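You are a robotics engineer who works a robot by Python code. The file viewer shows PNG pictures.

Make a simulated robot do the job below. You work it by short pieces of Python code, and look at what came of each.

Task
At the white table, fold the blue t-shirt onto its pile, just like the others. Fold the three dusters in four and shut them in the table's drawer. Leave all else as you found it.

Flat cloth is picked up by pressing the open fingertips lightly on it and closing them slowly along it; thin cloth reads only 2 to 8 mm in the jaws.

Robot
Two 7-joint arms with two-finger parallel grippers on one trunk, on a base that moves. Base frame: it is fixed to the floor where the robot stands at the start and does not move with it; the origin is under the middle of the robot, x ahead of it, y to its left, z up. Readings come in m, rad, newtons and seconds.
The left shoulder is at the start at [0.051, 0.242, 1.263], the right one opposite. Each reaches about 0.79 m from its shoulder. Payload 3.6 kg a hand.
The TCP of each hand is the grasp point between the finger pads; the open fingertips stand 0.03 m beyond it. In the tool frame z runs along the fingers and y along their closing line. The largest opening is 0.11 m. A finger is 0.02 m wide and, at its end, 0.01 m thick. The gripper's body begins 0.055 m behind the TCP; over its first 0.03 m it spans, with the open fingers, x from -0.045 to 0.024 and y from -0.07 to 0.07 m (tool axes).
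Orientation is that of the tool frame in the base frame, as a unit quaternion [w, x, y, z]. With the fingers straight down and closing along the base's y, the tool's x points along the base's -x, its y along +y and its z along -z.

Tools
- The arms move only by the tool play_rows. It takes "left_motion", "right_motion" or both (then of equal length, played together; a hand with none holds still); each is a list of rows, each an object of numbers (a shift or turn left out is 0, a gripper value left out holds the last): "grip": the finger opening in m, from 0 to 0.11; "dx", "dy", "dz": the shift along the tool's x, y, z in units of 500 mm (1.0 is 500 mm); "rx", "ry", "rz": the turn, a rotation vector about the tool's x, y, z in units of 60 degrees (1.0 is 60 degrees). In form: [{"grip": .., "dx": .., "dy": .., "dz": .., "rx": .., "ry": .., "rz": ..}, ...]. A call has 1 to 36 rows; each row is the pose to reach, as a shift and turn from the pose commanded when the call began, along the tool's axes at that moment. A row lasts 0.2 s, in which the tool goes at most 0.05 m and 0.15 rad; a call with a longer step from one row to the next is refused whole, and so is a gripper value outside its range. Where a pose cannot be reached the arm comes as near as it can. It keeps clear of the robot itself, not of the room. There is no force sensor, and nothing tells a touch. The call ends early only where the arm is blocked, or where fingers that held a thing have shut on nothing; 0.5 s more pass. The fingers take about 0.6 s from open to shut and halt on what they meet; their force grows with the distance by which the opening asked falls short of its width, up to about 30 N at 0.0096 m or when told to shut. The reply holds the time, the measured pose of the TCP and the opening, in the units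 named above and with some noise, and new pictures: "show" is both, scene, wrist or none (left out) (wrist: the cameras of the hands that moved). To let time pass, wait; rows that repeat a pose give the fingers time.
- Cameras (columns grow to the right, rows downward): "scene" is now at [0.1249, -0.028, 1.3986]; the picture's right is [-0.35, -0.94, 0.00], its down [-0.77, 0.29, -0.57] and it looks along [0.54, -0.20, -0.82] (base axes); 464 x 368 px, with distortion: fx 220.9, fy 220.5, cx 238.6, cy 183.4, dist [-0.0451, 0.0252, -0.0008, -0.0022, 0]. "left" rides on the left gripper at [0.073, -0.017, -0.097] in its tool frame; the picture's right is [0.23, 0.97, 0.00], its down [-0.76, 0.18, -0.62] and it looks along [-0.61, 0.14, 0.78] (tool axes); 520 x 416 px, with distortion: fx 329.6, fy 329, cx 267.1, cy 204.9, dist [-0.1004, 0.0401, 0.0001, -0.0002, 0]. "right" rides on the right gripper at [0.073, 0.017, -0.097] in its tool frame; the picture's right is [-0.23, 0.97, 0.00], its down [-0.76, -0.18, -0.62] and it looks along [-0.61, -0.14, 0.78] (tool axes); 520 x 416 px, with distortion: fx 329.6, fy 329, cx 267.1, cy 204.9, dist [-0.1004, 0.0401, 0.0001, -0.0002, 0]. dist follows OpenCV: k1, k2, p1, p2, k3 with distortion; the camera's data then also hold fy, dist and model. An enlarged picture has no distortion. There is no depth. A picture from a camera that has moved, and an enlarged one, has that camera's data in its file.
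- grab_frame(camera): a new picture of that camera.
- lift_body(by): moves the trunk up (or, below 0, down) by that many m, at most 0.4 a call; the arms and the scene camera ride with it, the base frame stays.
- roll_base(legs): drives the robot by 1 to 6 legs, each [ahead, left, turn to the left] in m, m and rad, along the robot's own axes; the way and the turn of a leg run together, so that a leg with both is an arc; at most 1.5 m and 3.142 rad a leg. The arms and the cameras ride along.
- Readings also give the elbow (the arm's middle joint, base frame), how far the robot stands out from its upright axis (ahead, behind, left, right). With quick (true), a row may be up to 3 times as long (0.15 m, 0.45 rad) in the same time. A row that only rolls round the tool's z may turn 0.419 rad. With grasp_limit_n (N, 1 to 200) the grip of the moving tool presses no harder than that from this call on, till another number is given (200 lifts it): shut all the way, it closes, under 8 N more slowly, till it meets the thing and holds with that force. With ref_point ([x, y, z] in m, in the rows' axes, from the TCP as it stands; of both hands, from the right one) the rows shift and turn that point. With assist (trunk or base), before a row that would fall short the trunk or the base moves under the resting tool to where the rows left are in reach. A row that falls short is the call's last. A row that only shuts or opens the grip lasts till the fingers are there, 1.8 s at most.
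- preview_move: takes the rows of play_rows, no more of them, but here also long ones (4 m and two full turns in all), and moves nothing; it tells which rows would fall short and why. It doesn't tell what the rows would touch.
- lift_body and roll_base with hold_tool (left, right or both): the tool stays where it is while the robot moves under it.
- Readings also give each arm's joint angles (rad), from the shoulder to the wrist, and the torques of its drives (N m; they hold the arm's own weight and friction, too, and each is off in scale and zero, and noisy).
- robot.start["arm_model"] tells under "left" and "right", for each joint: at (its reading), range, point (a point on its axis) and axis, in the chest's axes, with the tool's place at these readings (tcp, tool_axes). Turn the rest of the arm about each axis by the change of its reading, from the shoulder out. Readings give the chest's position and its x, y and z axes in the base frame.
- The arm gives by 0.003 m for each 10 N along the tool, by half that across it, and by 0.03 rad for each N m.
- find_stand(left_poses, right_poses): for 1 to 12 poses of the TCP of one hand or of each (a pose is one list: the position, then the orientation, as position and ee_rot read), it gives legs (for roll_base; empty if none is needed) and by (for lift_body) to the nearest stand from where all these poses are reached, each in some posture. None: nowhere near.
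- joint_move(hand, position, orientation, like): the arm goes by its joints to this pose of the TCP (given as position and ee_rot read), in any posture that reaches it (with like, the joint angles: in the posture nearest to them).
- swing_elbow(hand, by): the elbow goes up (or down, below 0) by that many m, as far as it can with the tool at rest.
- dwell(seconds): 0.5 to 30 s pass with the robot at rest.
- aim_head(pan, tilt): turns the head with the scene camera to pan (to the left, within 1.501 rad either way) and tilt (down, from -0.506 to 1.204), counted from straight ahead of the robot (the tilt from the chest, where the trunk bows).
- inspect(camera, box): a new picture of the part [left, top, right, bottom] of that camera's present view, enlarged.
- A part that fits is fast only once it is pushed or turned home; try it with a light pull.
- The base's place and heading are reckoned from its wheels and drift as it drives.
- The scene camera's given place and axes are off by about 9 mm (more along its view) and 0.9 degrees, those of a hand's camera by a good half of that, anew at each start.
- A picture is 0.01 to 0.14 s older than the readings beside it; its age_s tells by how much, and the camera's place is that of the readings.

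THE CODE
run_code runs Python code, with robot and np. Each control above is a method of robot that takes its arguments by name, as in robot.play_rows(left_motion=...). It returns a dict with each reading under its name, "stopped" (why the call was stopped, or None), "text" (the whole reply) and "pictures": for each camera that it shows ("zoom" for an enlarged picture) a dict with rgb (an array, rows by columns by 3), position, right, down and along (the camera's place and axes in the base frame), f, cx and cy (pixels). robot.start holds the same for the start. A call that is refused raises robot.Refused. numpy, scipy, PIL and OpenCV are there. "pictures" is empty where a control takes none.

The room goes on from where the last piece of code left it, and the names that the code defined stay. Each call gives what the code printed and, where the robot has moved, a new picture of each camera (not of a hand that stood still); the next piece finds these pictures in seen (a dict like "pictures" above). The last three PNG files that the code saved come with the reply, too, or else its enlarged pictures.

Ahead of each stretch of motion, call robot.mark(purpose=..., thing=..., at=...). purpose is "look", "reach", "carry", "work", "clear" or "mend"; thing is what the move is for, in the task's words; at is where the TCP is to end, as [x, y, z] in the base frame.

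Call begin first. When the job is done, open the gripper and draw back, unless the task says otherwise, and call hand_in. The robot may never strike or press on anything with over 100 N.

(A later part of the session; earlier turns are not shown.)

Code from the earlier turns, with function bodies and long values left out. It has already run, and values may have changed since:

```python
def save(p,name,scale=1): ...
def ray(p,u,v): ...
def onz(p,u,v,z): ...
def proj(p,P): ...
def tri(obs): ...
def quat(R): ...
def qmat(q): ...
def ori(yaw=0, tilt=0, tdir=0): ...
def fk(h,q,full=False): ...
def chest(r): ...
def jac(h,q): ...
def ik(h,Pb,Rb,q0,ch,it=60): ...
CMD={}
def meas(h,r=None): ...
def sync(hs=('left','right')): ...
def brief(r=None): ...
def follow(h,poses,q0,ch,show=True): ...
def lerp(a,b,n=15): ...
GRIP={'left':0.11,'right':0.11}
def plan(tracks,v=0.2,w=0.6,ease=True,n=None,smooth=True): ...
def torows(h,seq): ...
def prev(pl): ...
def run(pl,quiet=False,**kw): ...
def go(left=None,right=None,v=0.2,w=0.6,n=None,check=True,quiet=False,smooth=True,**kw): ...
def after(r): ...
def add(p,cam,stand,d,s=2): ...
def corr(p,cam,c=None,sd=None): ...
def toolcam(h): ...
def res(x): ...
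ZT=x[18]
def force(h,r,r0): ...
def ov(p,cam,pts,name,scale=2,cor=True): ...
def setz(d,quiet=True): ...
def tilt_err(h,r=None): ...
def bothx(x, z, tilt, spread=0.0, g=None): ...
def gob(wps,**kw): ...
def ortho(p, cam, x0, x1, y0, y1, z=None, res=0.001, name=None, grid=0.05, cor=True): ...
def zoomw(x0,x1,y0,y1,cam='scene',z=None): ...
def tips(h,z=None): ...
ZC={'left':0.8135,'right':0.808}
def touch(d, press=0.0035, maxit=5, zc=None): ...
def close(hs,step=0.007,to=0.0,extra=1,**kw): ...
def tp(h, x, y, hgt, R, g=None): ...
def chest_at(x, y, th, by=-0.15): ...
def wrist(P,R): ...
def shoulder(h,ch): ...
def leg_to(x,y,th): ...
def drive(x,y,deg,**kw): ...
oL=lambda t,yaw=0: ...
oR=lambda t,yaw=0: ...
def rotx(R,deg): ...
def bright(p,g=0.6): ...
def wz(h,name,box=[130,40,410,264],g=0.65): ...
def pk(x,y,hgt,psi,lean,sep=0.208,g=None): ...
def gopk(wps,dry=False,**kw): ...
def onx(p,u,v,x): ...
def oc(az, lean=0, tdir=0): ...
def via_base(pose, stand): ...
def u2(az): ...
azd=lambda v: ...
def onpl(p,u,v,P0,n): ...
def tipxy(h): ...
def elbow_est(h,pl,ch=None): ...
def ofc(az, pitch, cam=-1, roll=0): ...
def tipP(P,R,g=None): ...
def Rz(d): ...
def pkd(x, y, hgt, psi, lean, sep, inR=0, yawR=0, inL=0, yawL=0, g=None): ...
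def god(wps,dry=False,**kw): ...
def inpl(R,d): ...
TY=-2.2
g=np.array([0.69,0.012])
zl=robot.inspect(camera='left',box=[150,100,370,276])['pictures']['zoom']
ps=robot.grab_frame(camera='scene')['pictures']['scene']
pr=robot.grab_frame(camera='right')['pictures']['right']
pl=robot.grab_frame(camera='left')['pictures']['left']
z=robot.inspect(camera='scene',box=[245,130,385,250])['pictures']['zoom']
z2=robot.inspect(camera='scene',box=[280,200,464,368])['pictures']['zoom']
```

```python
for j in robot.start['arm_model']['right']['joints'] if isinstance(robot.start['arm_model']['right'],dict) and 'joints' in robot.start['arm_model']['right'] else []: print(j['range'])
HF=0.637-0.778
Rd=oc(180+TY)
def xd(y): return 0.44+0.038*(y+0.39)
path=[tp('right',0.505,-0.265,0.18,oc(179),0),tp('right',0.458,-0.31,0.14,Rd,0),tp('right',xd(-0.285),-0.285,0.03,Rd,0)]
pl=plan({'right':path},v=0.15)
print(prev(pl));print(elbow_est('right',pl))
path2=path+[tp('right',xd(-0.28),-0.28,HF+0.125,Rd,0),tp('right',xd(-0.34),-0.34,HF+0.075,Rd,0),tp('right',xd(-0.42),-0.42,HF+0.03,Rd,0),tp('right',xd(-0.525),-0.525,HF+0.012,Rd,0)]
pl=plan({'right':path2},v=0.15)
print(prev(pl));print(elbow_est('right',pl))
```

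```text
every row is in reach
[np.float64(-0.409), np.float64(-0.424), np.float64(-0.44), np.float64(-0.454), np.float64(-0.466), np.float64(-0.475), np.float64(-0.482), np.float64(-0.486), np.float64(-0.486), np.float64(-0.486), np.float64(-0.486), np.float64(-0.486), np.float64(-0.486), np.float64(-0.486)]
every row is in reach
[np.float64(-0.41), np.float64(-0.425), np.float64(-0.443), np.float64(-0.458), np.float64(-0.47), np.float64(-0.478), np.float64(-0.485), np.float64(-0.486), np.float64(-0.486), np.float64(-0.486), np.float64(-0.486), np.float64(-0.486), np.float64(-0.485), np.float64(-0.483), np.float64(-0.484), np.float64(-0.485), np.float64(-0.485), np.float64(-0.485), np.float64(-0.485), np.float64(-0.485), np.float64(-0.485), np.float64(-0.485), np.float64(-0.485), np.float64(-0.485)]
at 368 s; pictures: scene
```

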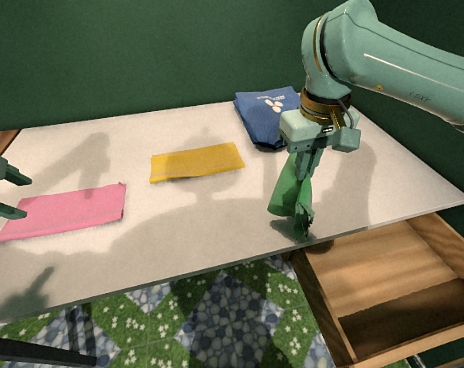

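```python
robot.mark(purpose='carry',thing='green duster',at=[float(xd(-0.525)),-0.525,0.68])
r=after(robot.aim_head(pan=-0.75,tilt=1.0)); p_dr0=r['pictures']['scene']
path=[tp('right',0.505,-0.265,0.18,oc(179),0),tp('right',0.458,-0.31,0.14,Rd,0),tp('right',xd(-0.285),-0.285,0.025,Rd,0)]
r=go(right=path,v=0.15)
ps=robot.grab_frame(camera='scene')['pictures']['scene'];save(bright(ps,0.75),'s.png',2)
pr=robot.grab_frame(camera='right')['pictures']['right'];save(bright(pr,0.75),'r.png',2)
save(bright(p_dr0,0.75),'s0.png',2)
```

```text
t 369.5 stopped None base [0.1489, 0.0736, -0.056] chest [0.2281, 0.0696, 1.1166] bow 12.6 out [0.55, 0.31, 0.57, 0.52]
  left [0.6699, 0.3273, 1.0114] w 0.0502 q [ 1.51  1.   -0.96  2.08  2.12 -2.24  0.2 ] elb [0.4579, 0.5501, 1.0769] err [0. 0. 0.]
  right [0.5996, -0.1605, 0.993] w 0.0076 q [ 1.72  0.83 -1.25  2.    2.51 -2.33  1.98] elb [0.453, -0.3971, 1.106] err [0. 0. 0.]
t 373.3 stopped None base [0.1489, 0.0736, -0.054] chest [0.228, 0.0695, 1.1166] bow 12.6 out [0.55, 0.31, 0.57, 0.62]
  left [0.6698, 0.3272, 1.0115] w 0.0502 q [ 1.51  1.   -0.96  2.08  2.12 -2.24  0.2 ] elb [0.4579, 0.5501, 1.0769] err [-0.1 -0.1  0.1]
  right [0.4445, -0.284, 0.8325] w 0.0076 q [ 1.24  1.55 -1.42  2.47  1.72 -1.59  1.41] elb [0.2489, -0.4851, 1.0988] err [ 0.5  1.  -0.5]
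at 374 s; pictures: scene, right, s.png, r.png, s0.png
```

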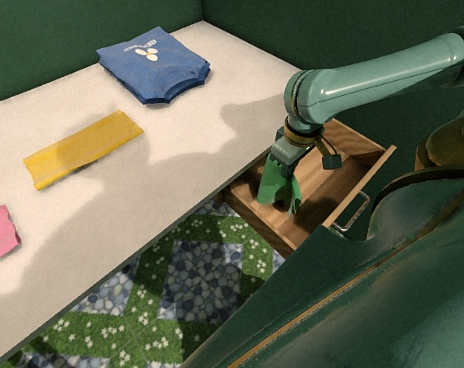

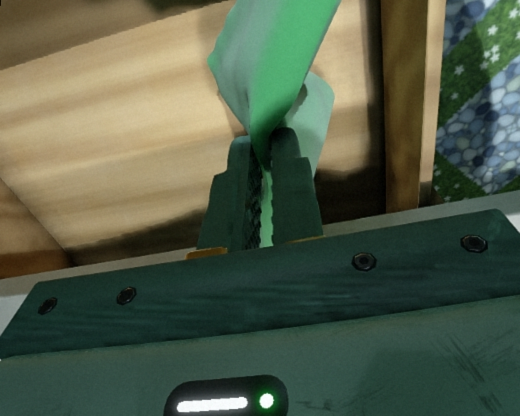

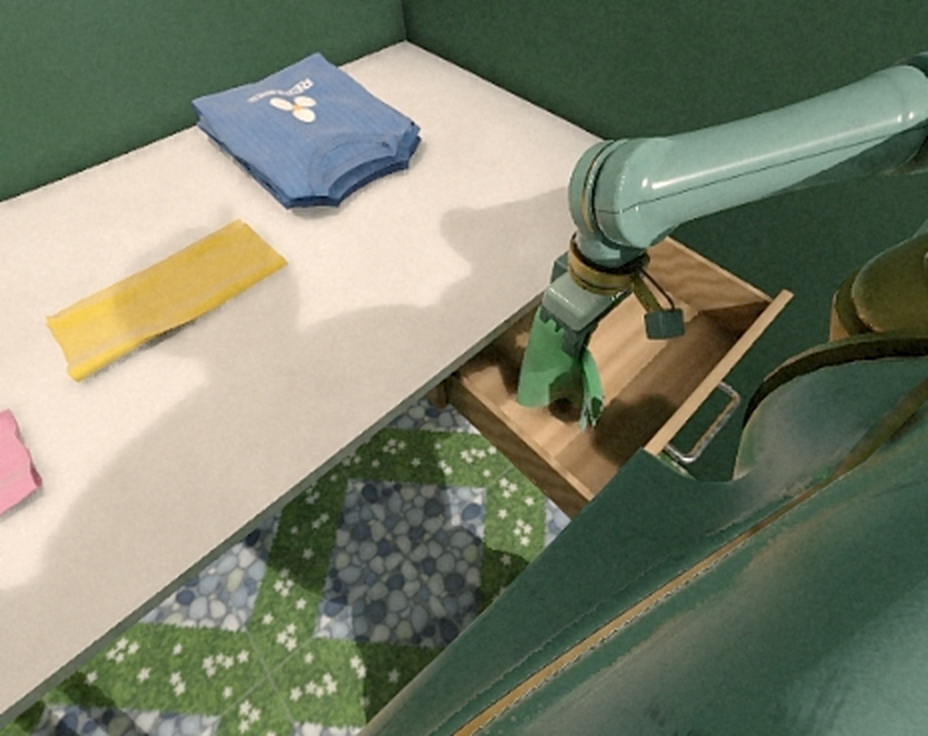

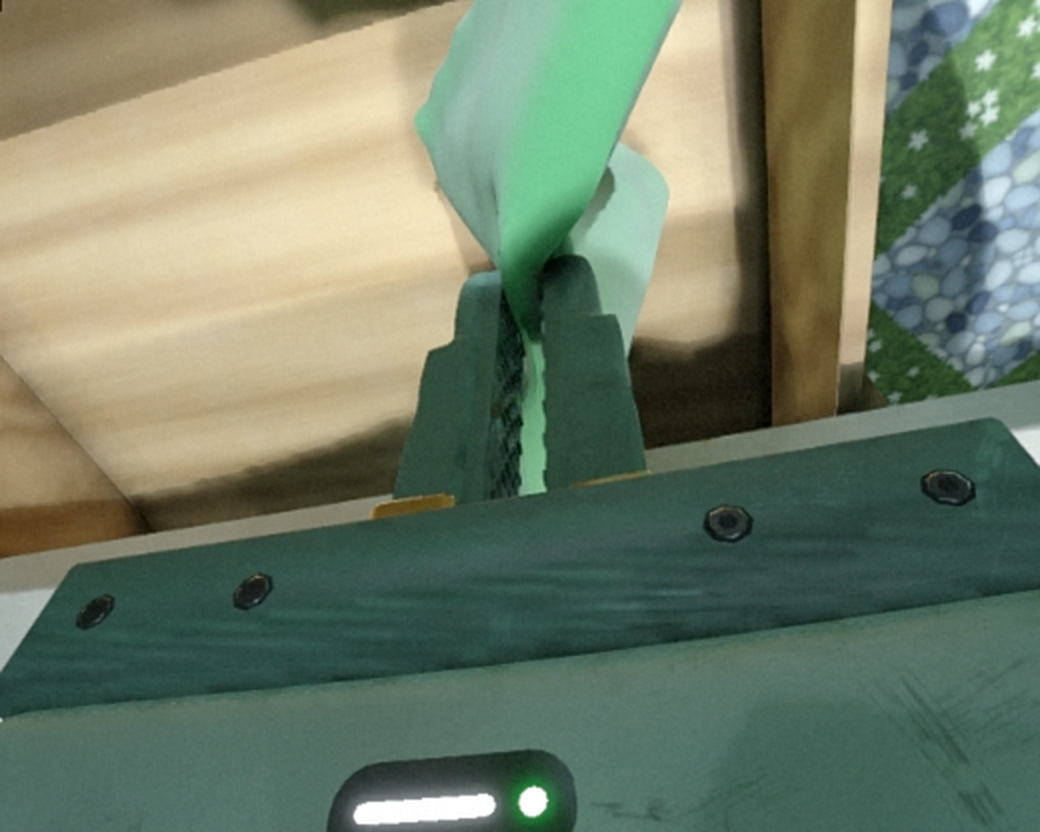

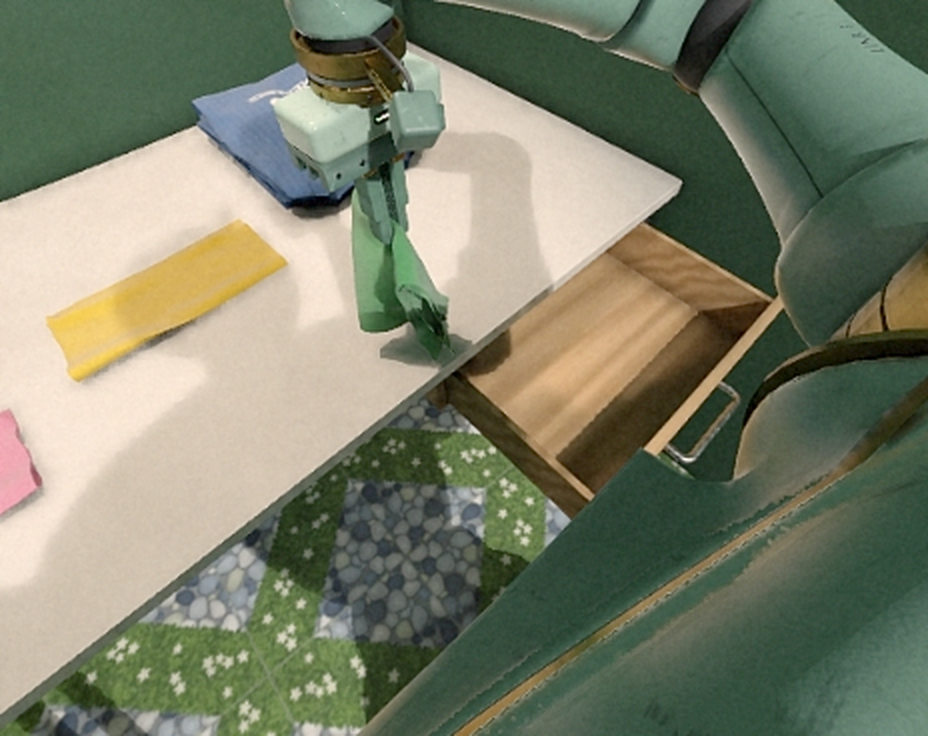

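```python
qr=corr(pr,'right');qs=corr(p_dr0,'scene')
def px(u,v): return ((u+.5)/2-.5,(v+.5)/2-.5)
for z in (0.625,0.631,0.637,0.643,0.65):
    print(z,'L junction hand',[np.round(onz(qr,*px(*a),z)[:2],4) for a in [(762,5),(772,420)]],'R junction hand',[np.round(onz(qr,*px(*a),z)[:2],4) for a in [(2,357),(130,503)]],'R junction scene',[np.round(onz(qs,*px(*a),z)[:2],4) for a in [(609,252),(698,311)]])
for z in (0.728,0.733,0.738):
    print(z,'L top inner hand',[np.round(onz(qr,*px(*a),z)[:2],4) for a in [(855,3),(837,410)]],'L top outer hand',[np.round(onz(qr,*px(*a),z)[:2],4) for a in [(891,3),(866,358)]],'scene L top inner',[np.round(onz(qs,*px(*a),z)[:2],4) for a in [(466,372),(592,495)]],'scene R top inner',[np.round(onz(qs,*px(*a),z)[:2],4) for a in [(644,224),(768,302)]])
z=robot.inspect(camera='scene',box=[230,120,370,240])['pictures']['zoom'];save(bright(z,0.7),'z1.png',2)
```

```text
0.625 L junction hand [array([ 0.429 , -0.1844]), array([ 0.6572, -0.1959])] R junction hand [array([ 0.487, -0.635]), array([ 0.618, -0.64 ])] R junction scene [array([ 0.5888, -0.6372]), array([ 0.3844, -0.6249])]
0.631 L junction hand [array([ 0.4279, -0.1859]), array([ 0.6517, -0.1971])] R junction hand [array([ 0.4848, -0.6278]), array([ 0.6133, -0.6326])] R junction scene [array([ 0.5861, -0.6309]), array([ 0.3838, -0.6187])]
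0.637 L junction hand [array([ 0.4268, -0.1873]), array([ 0.6462, -0.1984])] R junction hand [array([ 0.4826, -0.6205]), array([ 0.6085, -0.6253])] R junction scene [array([ 0.5835, -0.6246]), array([ 0.3831, -0.6126])]
0.643 L junction hand [array([ 0.4258, -0.1888]), array([ 0.6407, -0.1996])] R junction hand [array([ 0.4804, -0.6133]), array([ 0.6038, -0.6179])] R junction scene [array([ 0.5808, -0.6184]), array([ 0.3824, -0.6064])]
0.65 L junction hand [array([ 0.4245, -0.1905]), array([ 0.6343, -0.2011])] R junction hand [array([ 0.4778, -0.6048]), array([ 0.5983, -0.6094])] R junction scene [array([ 0.5778, -0.611 ]), array([ 0.3816, -0.5992])]
0.728 L top inner hand [array([ 0.4163, -0.1845]), array([ 0.5644, -0.191 ])] L top outer hand [array([ 0.4187, -0.1748]), array([ 0.5407, -0.18  ])] scene L top inner [array([ 0.5499, -0.2006]), array([ 0.3234, -0.183 ])] scene R top inner [array([ 0.5392, -0.6299]), array([ 0.3031, -0.6111])]
0.733 L top inner hand [array([ 0.4152, -0.1864]), array([ 0.5597, -0.1927])] L top outer hand [array([ 0.4176, -0.1768]), array([ 0.5367, -0.1819])] scene L top inner [array([ 0.5477, -0.1986]), array([ 0.3233, -0.1811])] scene R top inner [array([ 0.537 , -0.6237]), array([ 0.3032, -0.6051])]
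0.738 L top inner hand [array([ 0.4142, -0.1882]), array([ 0.5551, -0.1943])] L top outer hand [array([ 0.4165, -0.1789]), array([ 0.5326, -0.1839])] scene L top inner [array([ 0.5454, -0.1966]), array([ 0.3232, -0.1792])] scene R top inner [array([ 0.5348, -0.6175]), array([ 0.3033, -0.5991])]
at 375 s; pictures: z1.png
```

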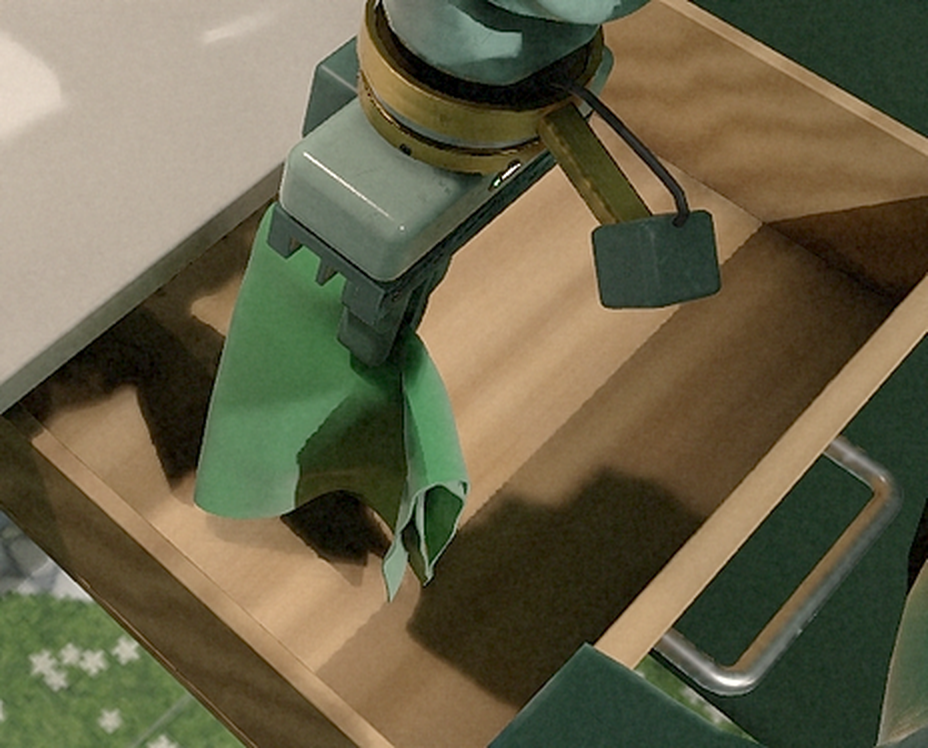

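```python
HF=0.640-0.778
robot.mark(purpose='carry',thing='green duster',at=[float(xd(-0.50)),-0.50,0.685])
path=[tp('right',xd(y),y,HF+hh,Rd,0) for y,hh in [(-0.29,0.135),(-0.32,0.10),(-0.375,0.052),(-0.44,0.024),(-0.50,0.018)]]
r=go(right=path,v=0.10)
z=robot.inspect(camera='scene',box=[250,110,390,230])['pictures']['zoom'];save(bright(z,0.7),'z1.png',2)
pr=robot.grab_frame(camera='right')['pictures']['right'];save(bright(pr,0.75),'r.png',2)
```

```text
t 378.4 stopped None base [0.1489, 0.0736, -0.054] chest [0.2279, 0.0695, 1.1167] bow 12.6 out [0.55, 0.31, 0.57, 0.62]
  left [0.6697, 0.3272, 1.0115] w 0.0502 q [ 1.51  1.   -0.96  2.08  2.12 -2.24  0.2 ] elb [0.4579, 0.5501, 1.0769] err [-0.2 -0.1  0.1]
  right [0.4373, -0.498, 0.6868] w 0.0076 q [ 0.95  1.56 -1.56  1.65  1.71 -0.87  0.34] elb [0.2391, -0.4849, 1.0889] err [ 1.5  2.  -1.2]
at 379 s; pictures: scene, right, z1.png, r.png
```

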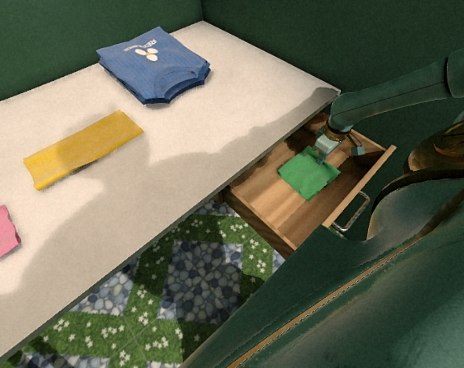

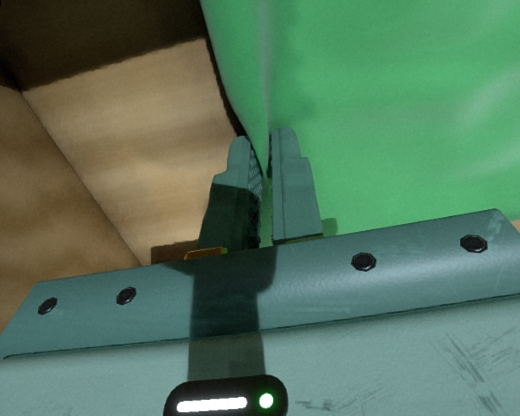

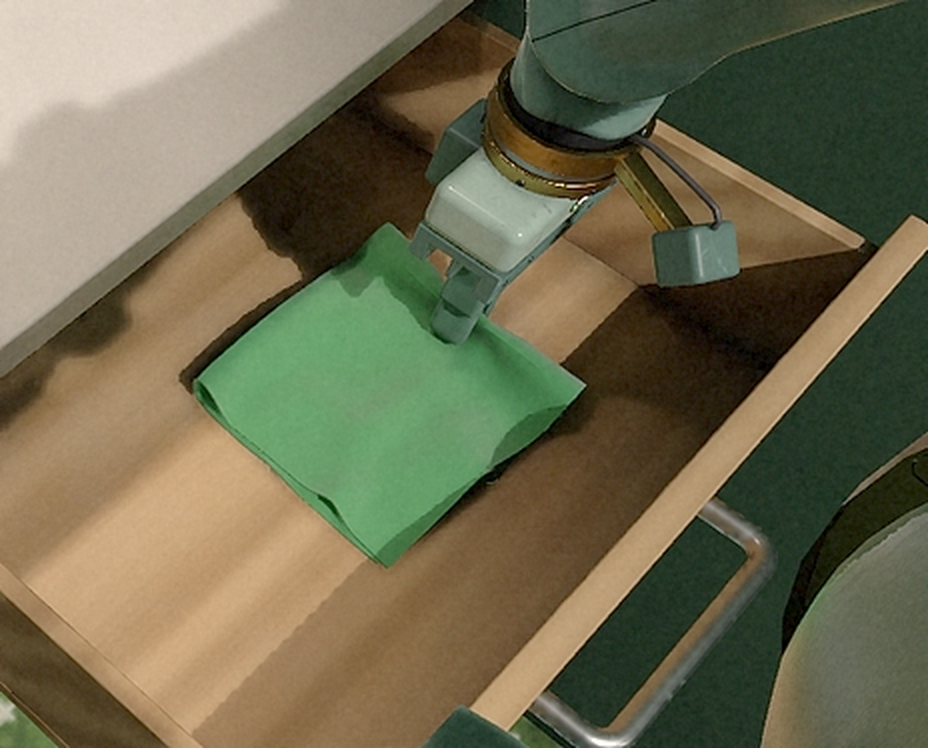

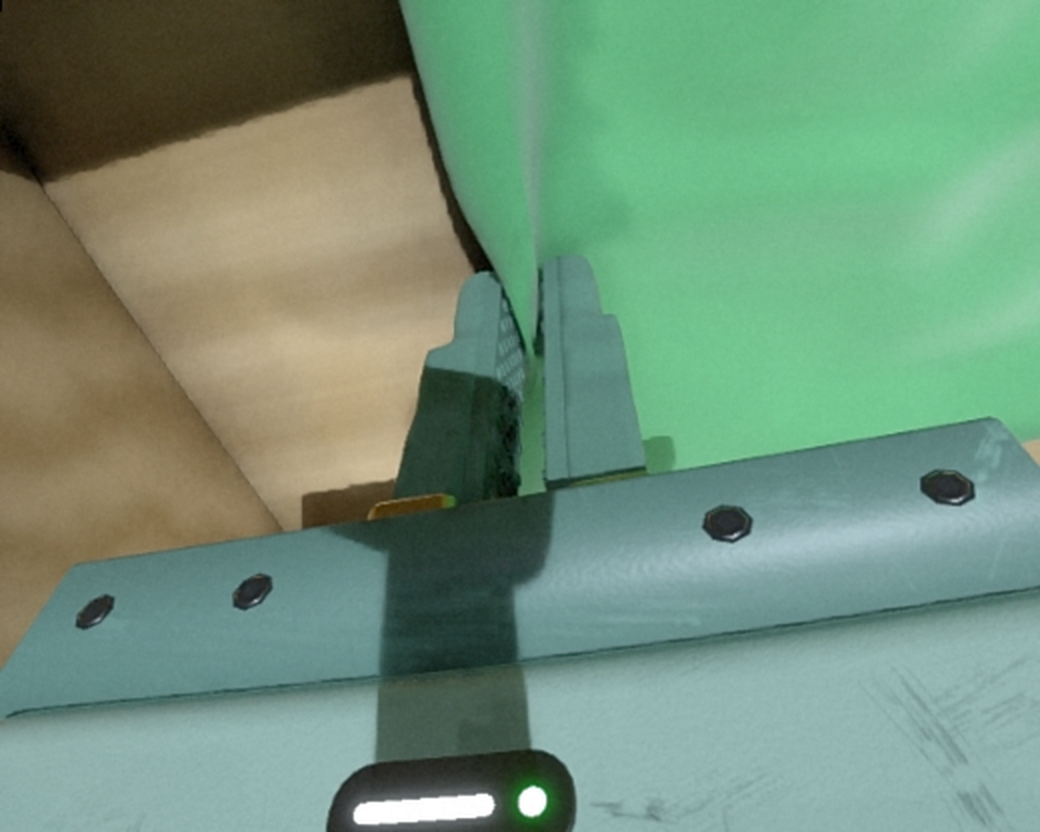

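```python
robot.mark(purpose='carry',thing='green duster',at=[float(xd(-0.54)),-0.54,0.69])
r=go(right=[tp('right',xd(-0.54),-0.54,HF+0.021,Rd,0)],v=0.08,quiet=True)
robot.mark(purpose='clear',thing='green duster',at=[0.45,-0.50,0.90])
P0=CMD['right'][0].copy()
r=run({'right':[(P0,Rd,0.028)]},quiet=True)
path=[tp('right',xd(-0.565),-0.563,HF+0.027,Rd,0.028),tp('right',xd(-0.565),-0.563,HF+0.07,Rd,0.03),tp('right',0.45,-0.50,0.08,Rd,0.05)]
r=go(right=path,v=0.14)
z=robot.inspect(camera='scene',box=[250,110,390,230])['pictures']['zoom'];save(bright(z,0.7),'z1.png',2)
pr=robot.grab_frame(camera='right')['pictures']['right'];save(bright(pr,0.75),'r.png',2)
```

```text
t 383.0 stopped None base [0.1489, 0.0736, -0.056] chest [0.2278, 0.0695, 1.1171] bow 12.6 out [0.55, 0.31, 0.57, 0.62]
  left [0.6698, 0.3272, 1.0115] w 0.0502 q [ 1.51  1.   -0.95  2.08  2.12 -2.24  0.2 ] elb [0.4571, 0.55, 1.0771] err [-0.1 -0.1  0.1]
  right [0.451, -0.4991, 0.8872] w 0.0496 q [ 1.15  1.86 -1.21  1.92  2.09 -1.51  0.5 ] elb [0.1728, -0.4771, 1.159] err [ 1.   0.9 -0.8]
at 383 s; pictures: scene, right, z1.png, r.png
```

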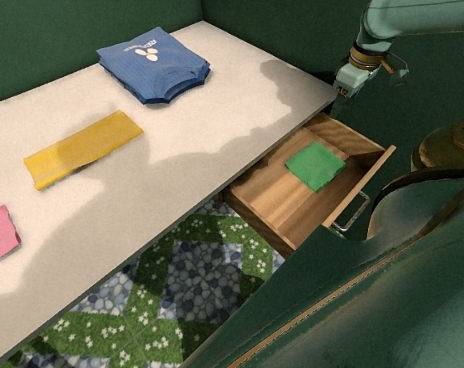

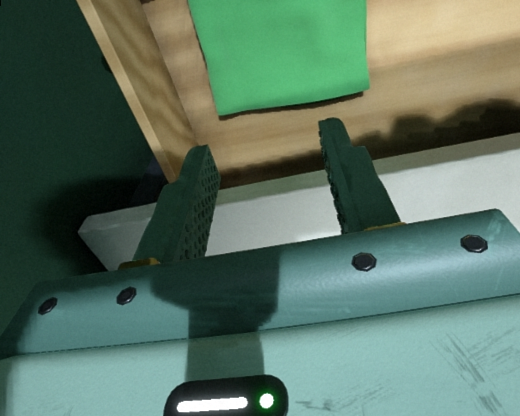

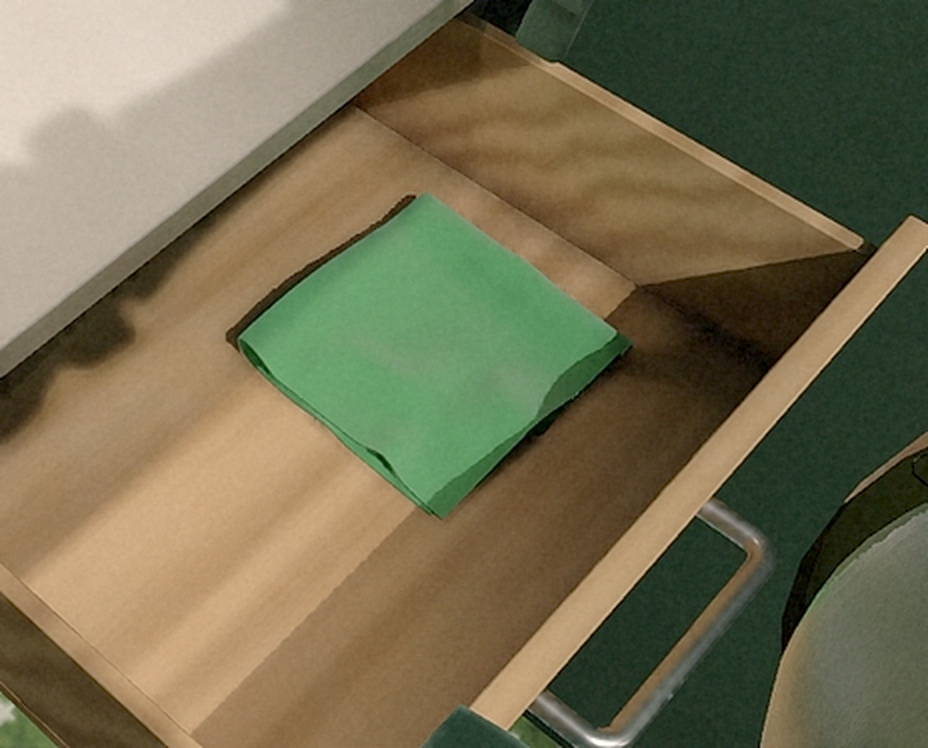

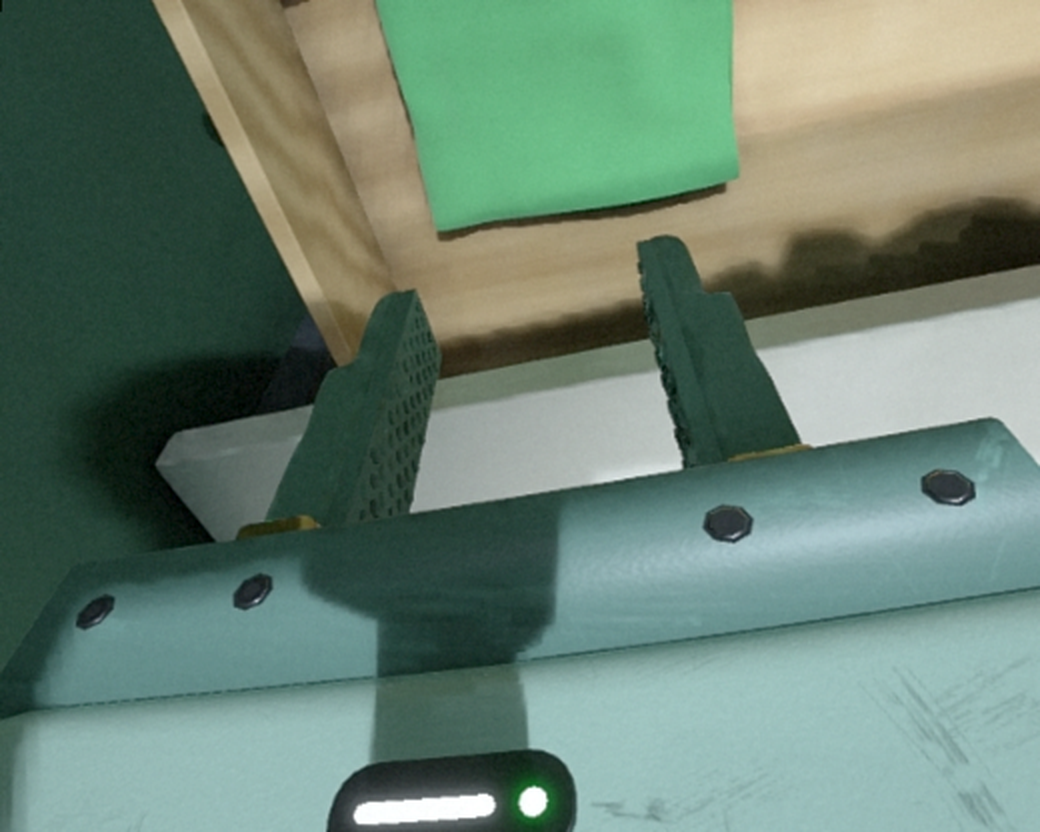

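```python
qz=corr(z,'scene')
print('green corners',[np.round(onz(qz,*px(*a),0.646)[:2],3) for a in [(425,194),(633,345),(442,517),(238,343)]])
qr=corr(pr,'right');print('hand',[np.round(onz(qr,*px(*a),0.648)[:2],3) for a in [(440,230),(738,178),(378,2),(733,2)]])
robot.mark(purpose='reach',thing='yellow duster',at=[0.922,0.018,0.805])
r=drive(0.31,0.16,-2)
ps=r['pictures']['scene'];save(ps,'s.png',2)
ortho(ps,'scene',0.7,1.15,-0.3,0.35,name='o.png');
```

```text
green corners [array([ 0.507, -0.578]), array([ 0.362, -0.563]), array([ 0.376, -0.398]), array([ 0.519, -0.414])]
hand [array([ 0.505, -0.573]), array([ 0.519, -0.412]), array([ 0.392, -0.561]), array([ 0.436, -0.405])]
t 385.3 stopped None base [0.314, 0.1609, -0.037] chest [0.3927, 0.1592, 1.1172] bow 12.6 out [0.55, 0.29, 0.57, 0.62]
  left [0.8297, 0.4251, 1.0113] w 0.0502 q [ 1.51  1.   -0.95  2.08  2.12 -2.24  0.2 ] elb [0.613, 0.644, 1.0771] err [0. 0. 0.]
  right [0.6265, -0.4052, 0.8867] w 0.0496 q [ 1.15  1.86 -1.21  1.92  2.09 -1.51  0.5 ] elb [0.348, -0.3881, 1.159] err [0. 0. 0.]
at 385 s; pictures: scene, right, left, s.png, o.png
```

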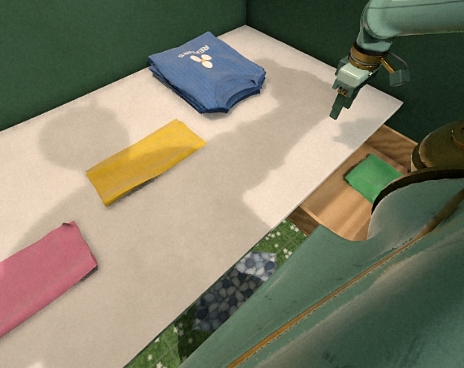

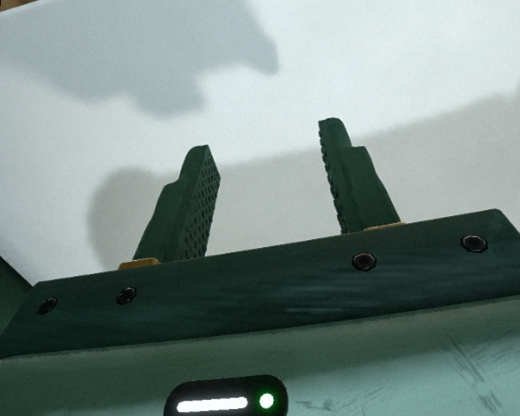

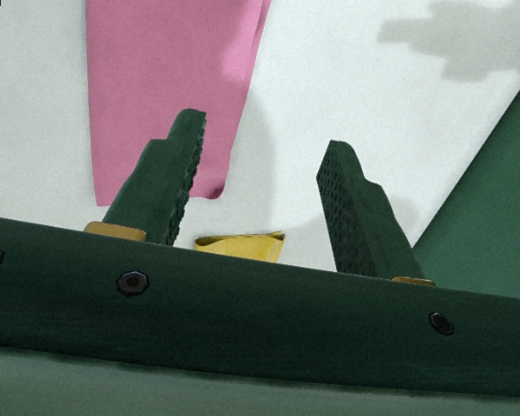

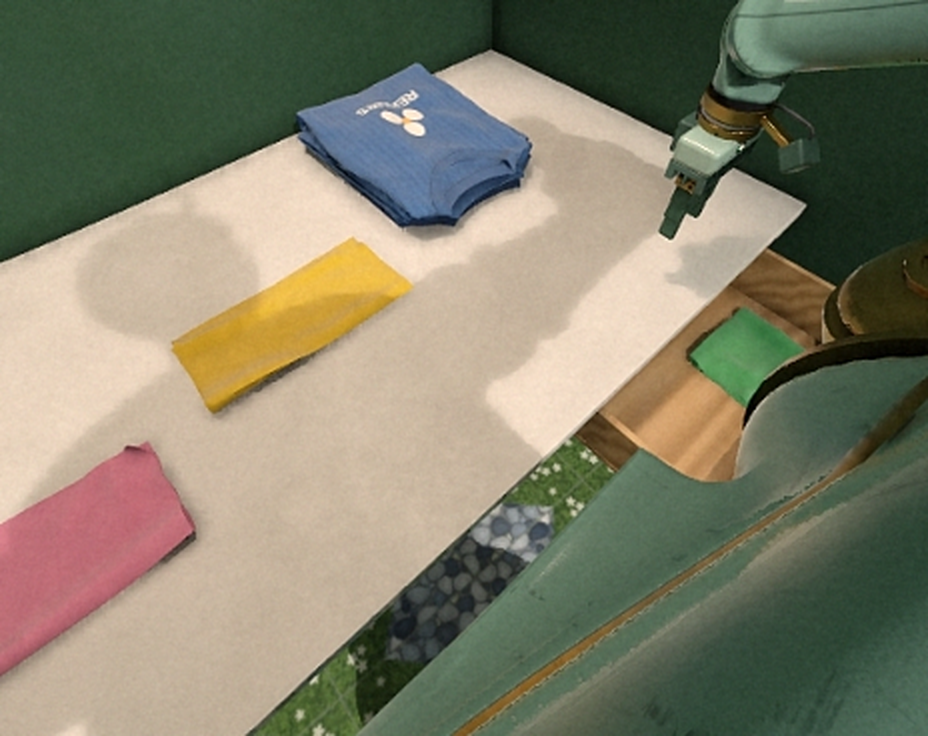

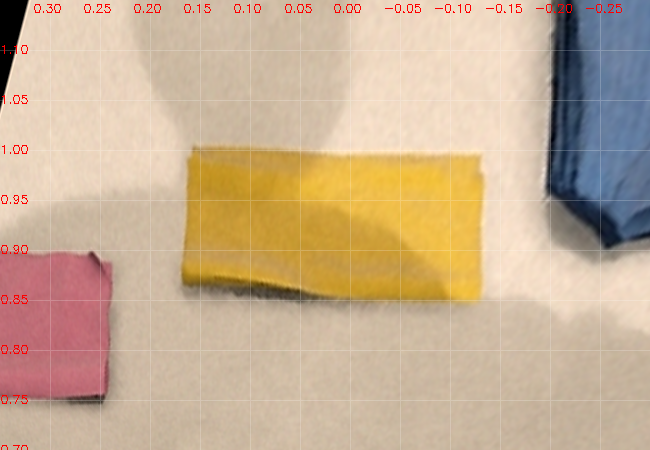

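```python
Ry=oc(178.5)
r=go(right=[tp('right',0.76,-0.19,0.11,Ry,0.06),tp('right',0.90,0.005,0.10,Ry,0.06)],v=0.22)
pr=robot.grab_frame(camera='right')['pictures']['right'];save(bright(pr,0.85),'r.png',2)
ortho(pr,'right',0.75,1.1,-0.22,0.25,z=ZT+0.005,name='o.png',res=0.0006);
pl_=robot.grab_frame(camera='left')['pictures']['left']
z=robot.inspect(camera='scene',box=[70,100,230,230])['pictures']['zoom'];save(z,'z1.png',2)
```

```text
t 388.5 stopped None base [0.3136, 0.1607, -0.037] chest [0.3922, 0.1592, 1.1171] bow 12.6 out [0.64, 0.29, 0.57, 0.41]
  left [0.829, 0.425, 1.0111] w 0.0502 q [ 1.51  1.   -0.95  2.08  2.12 -2.24  0.2 ] elb [0.612, 0.6439, 1.0769] err [-0.7 -0.1 -0.2]
  right [0.8996, 0.0057, 0.9082] w 0.0596 q [ 1.52  0.39 -1.18  1.36  2.06 -2.25  1.68] elb [0.69, -0.187, 1.0451] err [-0.4  0.7  0.2]
at 388 s; pictures: scene, right, r.png, o.png, z1.png
```

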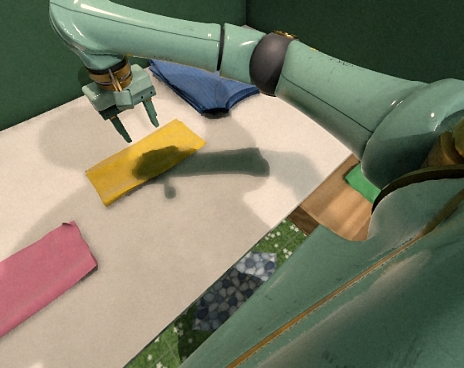

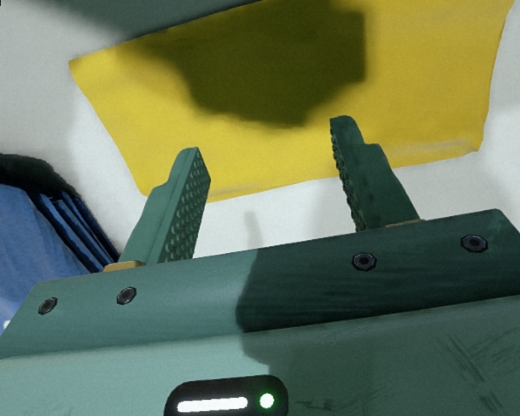

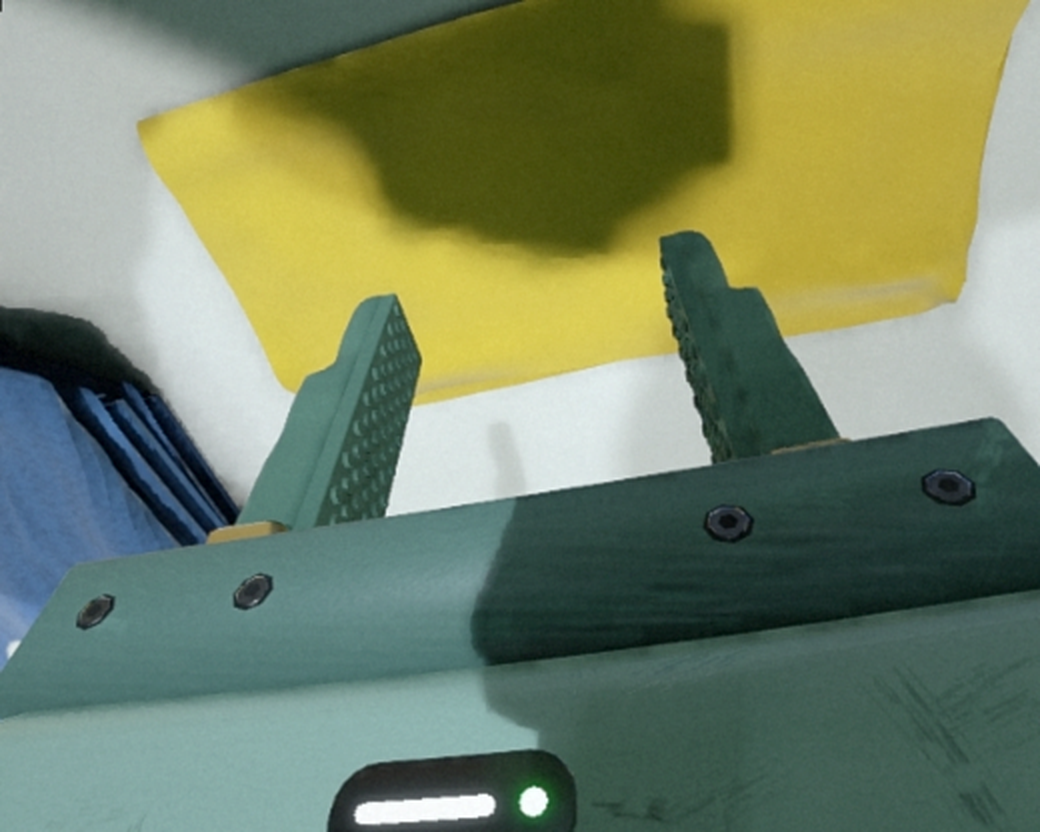

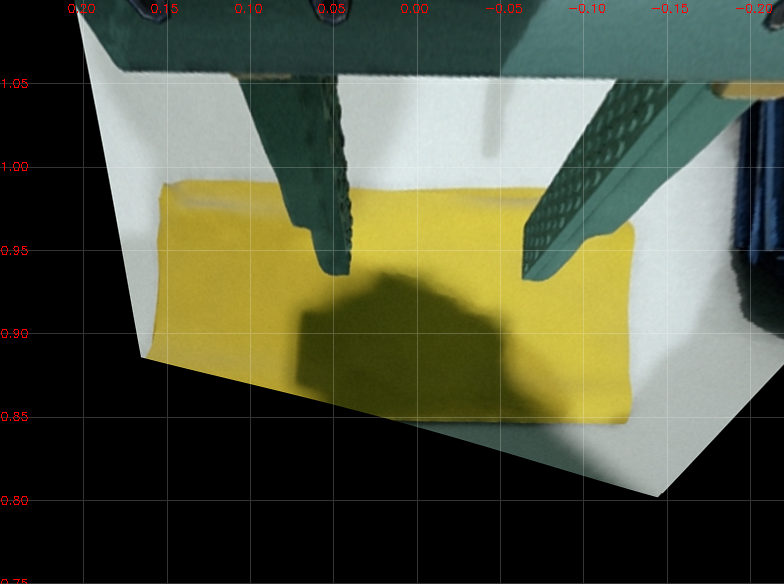

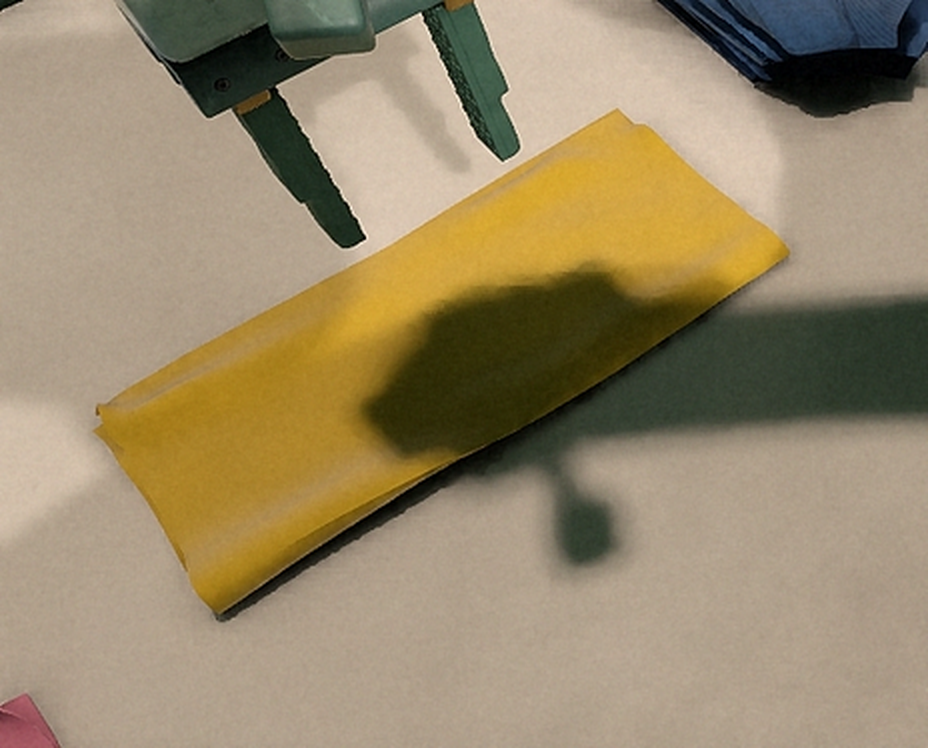

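```python
g=(0.921,0.014)
robot.mark(purpose='reach',thing='yellow duster',at=[g[0],g[1],0.805])
go(right=[tp('right',*g,0.012,Ry,0.06)],v=0.12,quiet=True)
r=touch({'right':None},press=0.0045,zc={'right':0.8082})
r=close(['right'],step=0.007)
robot.mark(purpose='work',thing='yellow duster',at=[g[0]-0.02,g[1],0.99])
r=go(right=[tp('right',*g,0.05,Ry,0)],v=0.08)
pr=robot.grab_frame(camera='right')['pictures']['right'];save(bright(pr,0.85),'r.png',2)
z=robot.inspect(camera='scene',box=[70,100,230,230])['pictures']['zoom'];save(z,'z1.png',2)
```

```text
touch {'right': (0.8066, np.float64(0.0029))}
touch {'right': (0.8066, np.float64(0.005))}
t 395.6 stopped None base [0.3136, 0.1607, -0.037] chest [0.3912, 0.1592, 1.117] bow 12.5 out [0.66, 0.29, 0.57, 0.38]
  left [0.8284, 0.4252, 1.0118] w 0.0502 q [ 1.51  1.   -0.95  2.08  2.12 -2.24  0.2 ] elb [0.612, 0.6439, 1.0769] err [-1.3  0.1  0.5]
  right [0.9213, 0.0135, 0.8066] w 0.0105 q [ 1.35  0.28 -1.14  1.12  1.72 -2.    1.39] elb [0.6841, -0.1522, 0.993] err [ 0.3 -0.5  5. ]
t 397.3 stopped None base [0.3136, 0.1607, -0.037] chest [0.3922, 0.1593, 1.1169] bow 12.6 out [0.66, 0.29, 0.57, 0.39]
  left [0.8293, 0.4253, 1.0115] w 0.0502 q [ 1.51  1.   -0.95  2.08  2.12 -2.24  0.2 ] elb [0.612, 0.6439, 1.0769] err [-0.4  0.2  0.2]
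  right [0.9213, 0.0133, 0.8575] w 0.0101 q [ 1.44  0.3  -1.15  1.18  1.87 -2.13  1.5 ] elb [0.6909, -0.1611, 1.0179] err [ 0.3 -0.7 -0.5]
at 397 s; pictures: scene, right, r.png, z1.png
```

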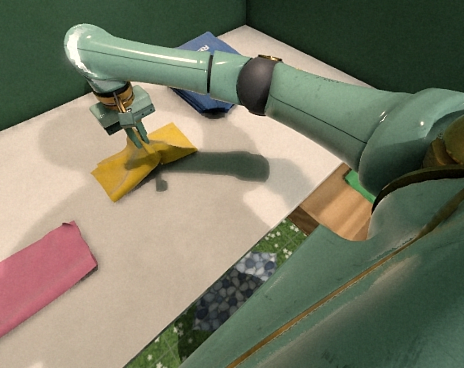

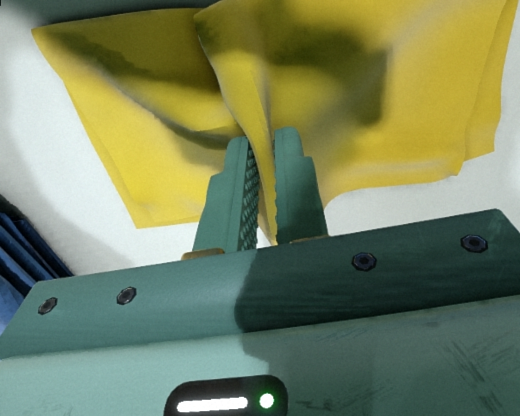

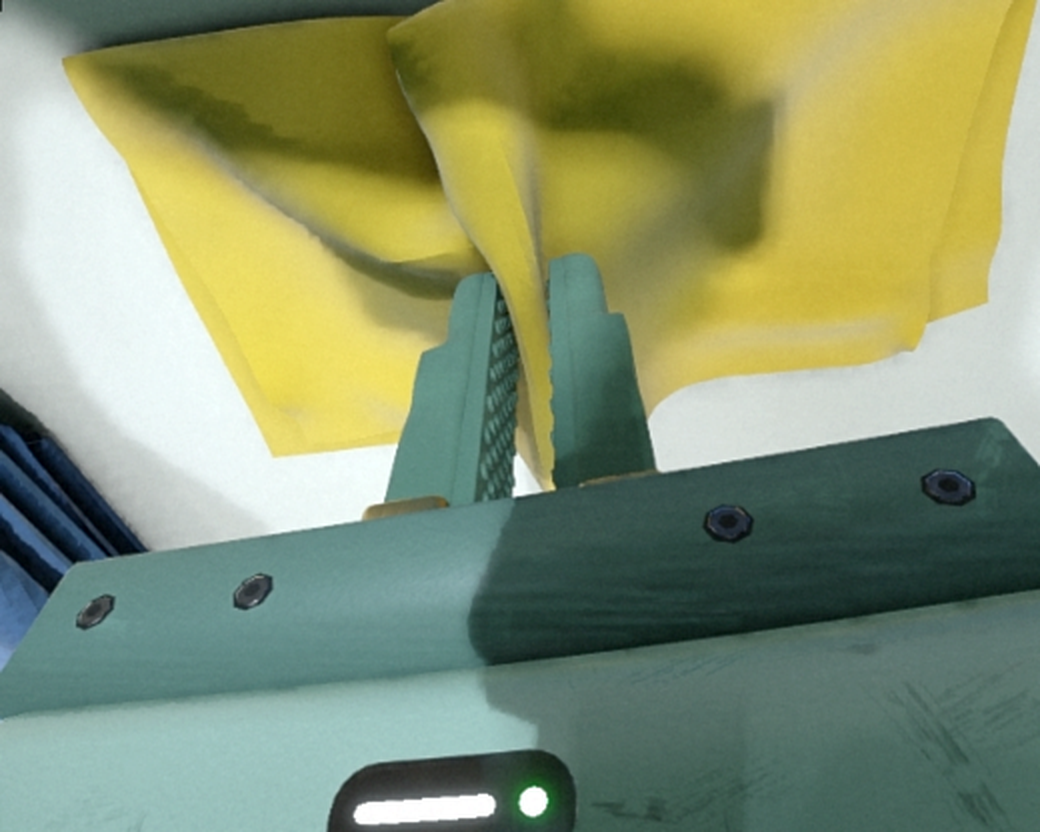

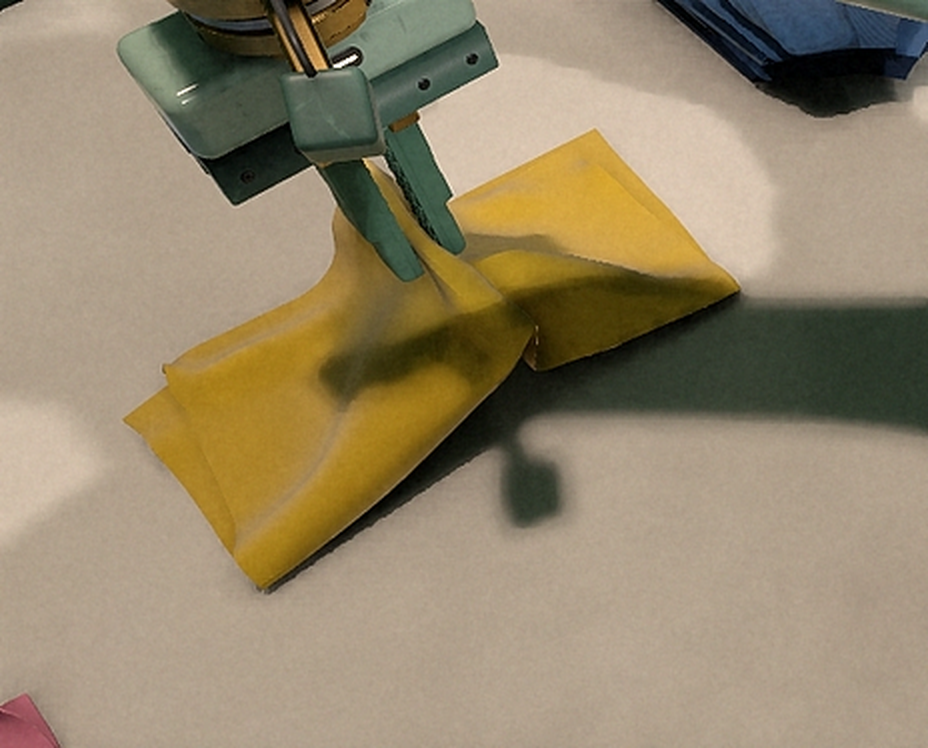

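```python
z=robot.inspect(camera='scene',box=[105,120,185,190])['pictures']['zoom'];save(bright(z,0.6),'z1.png',2)
pl_=robot.grab_frame(camera='left')['pictures']['left'];save(bright(pl_,0.8),'l.png',2)
wz('right','z2.png',[150,0,370,260],0.7);
```

```text
at 397 s; pictures: z1.png, l.png, z2.png
```

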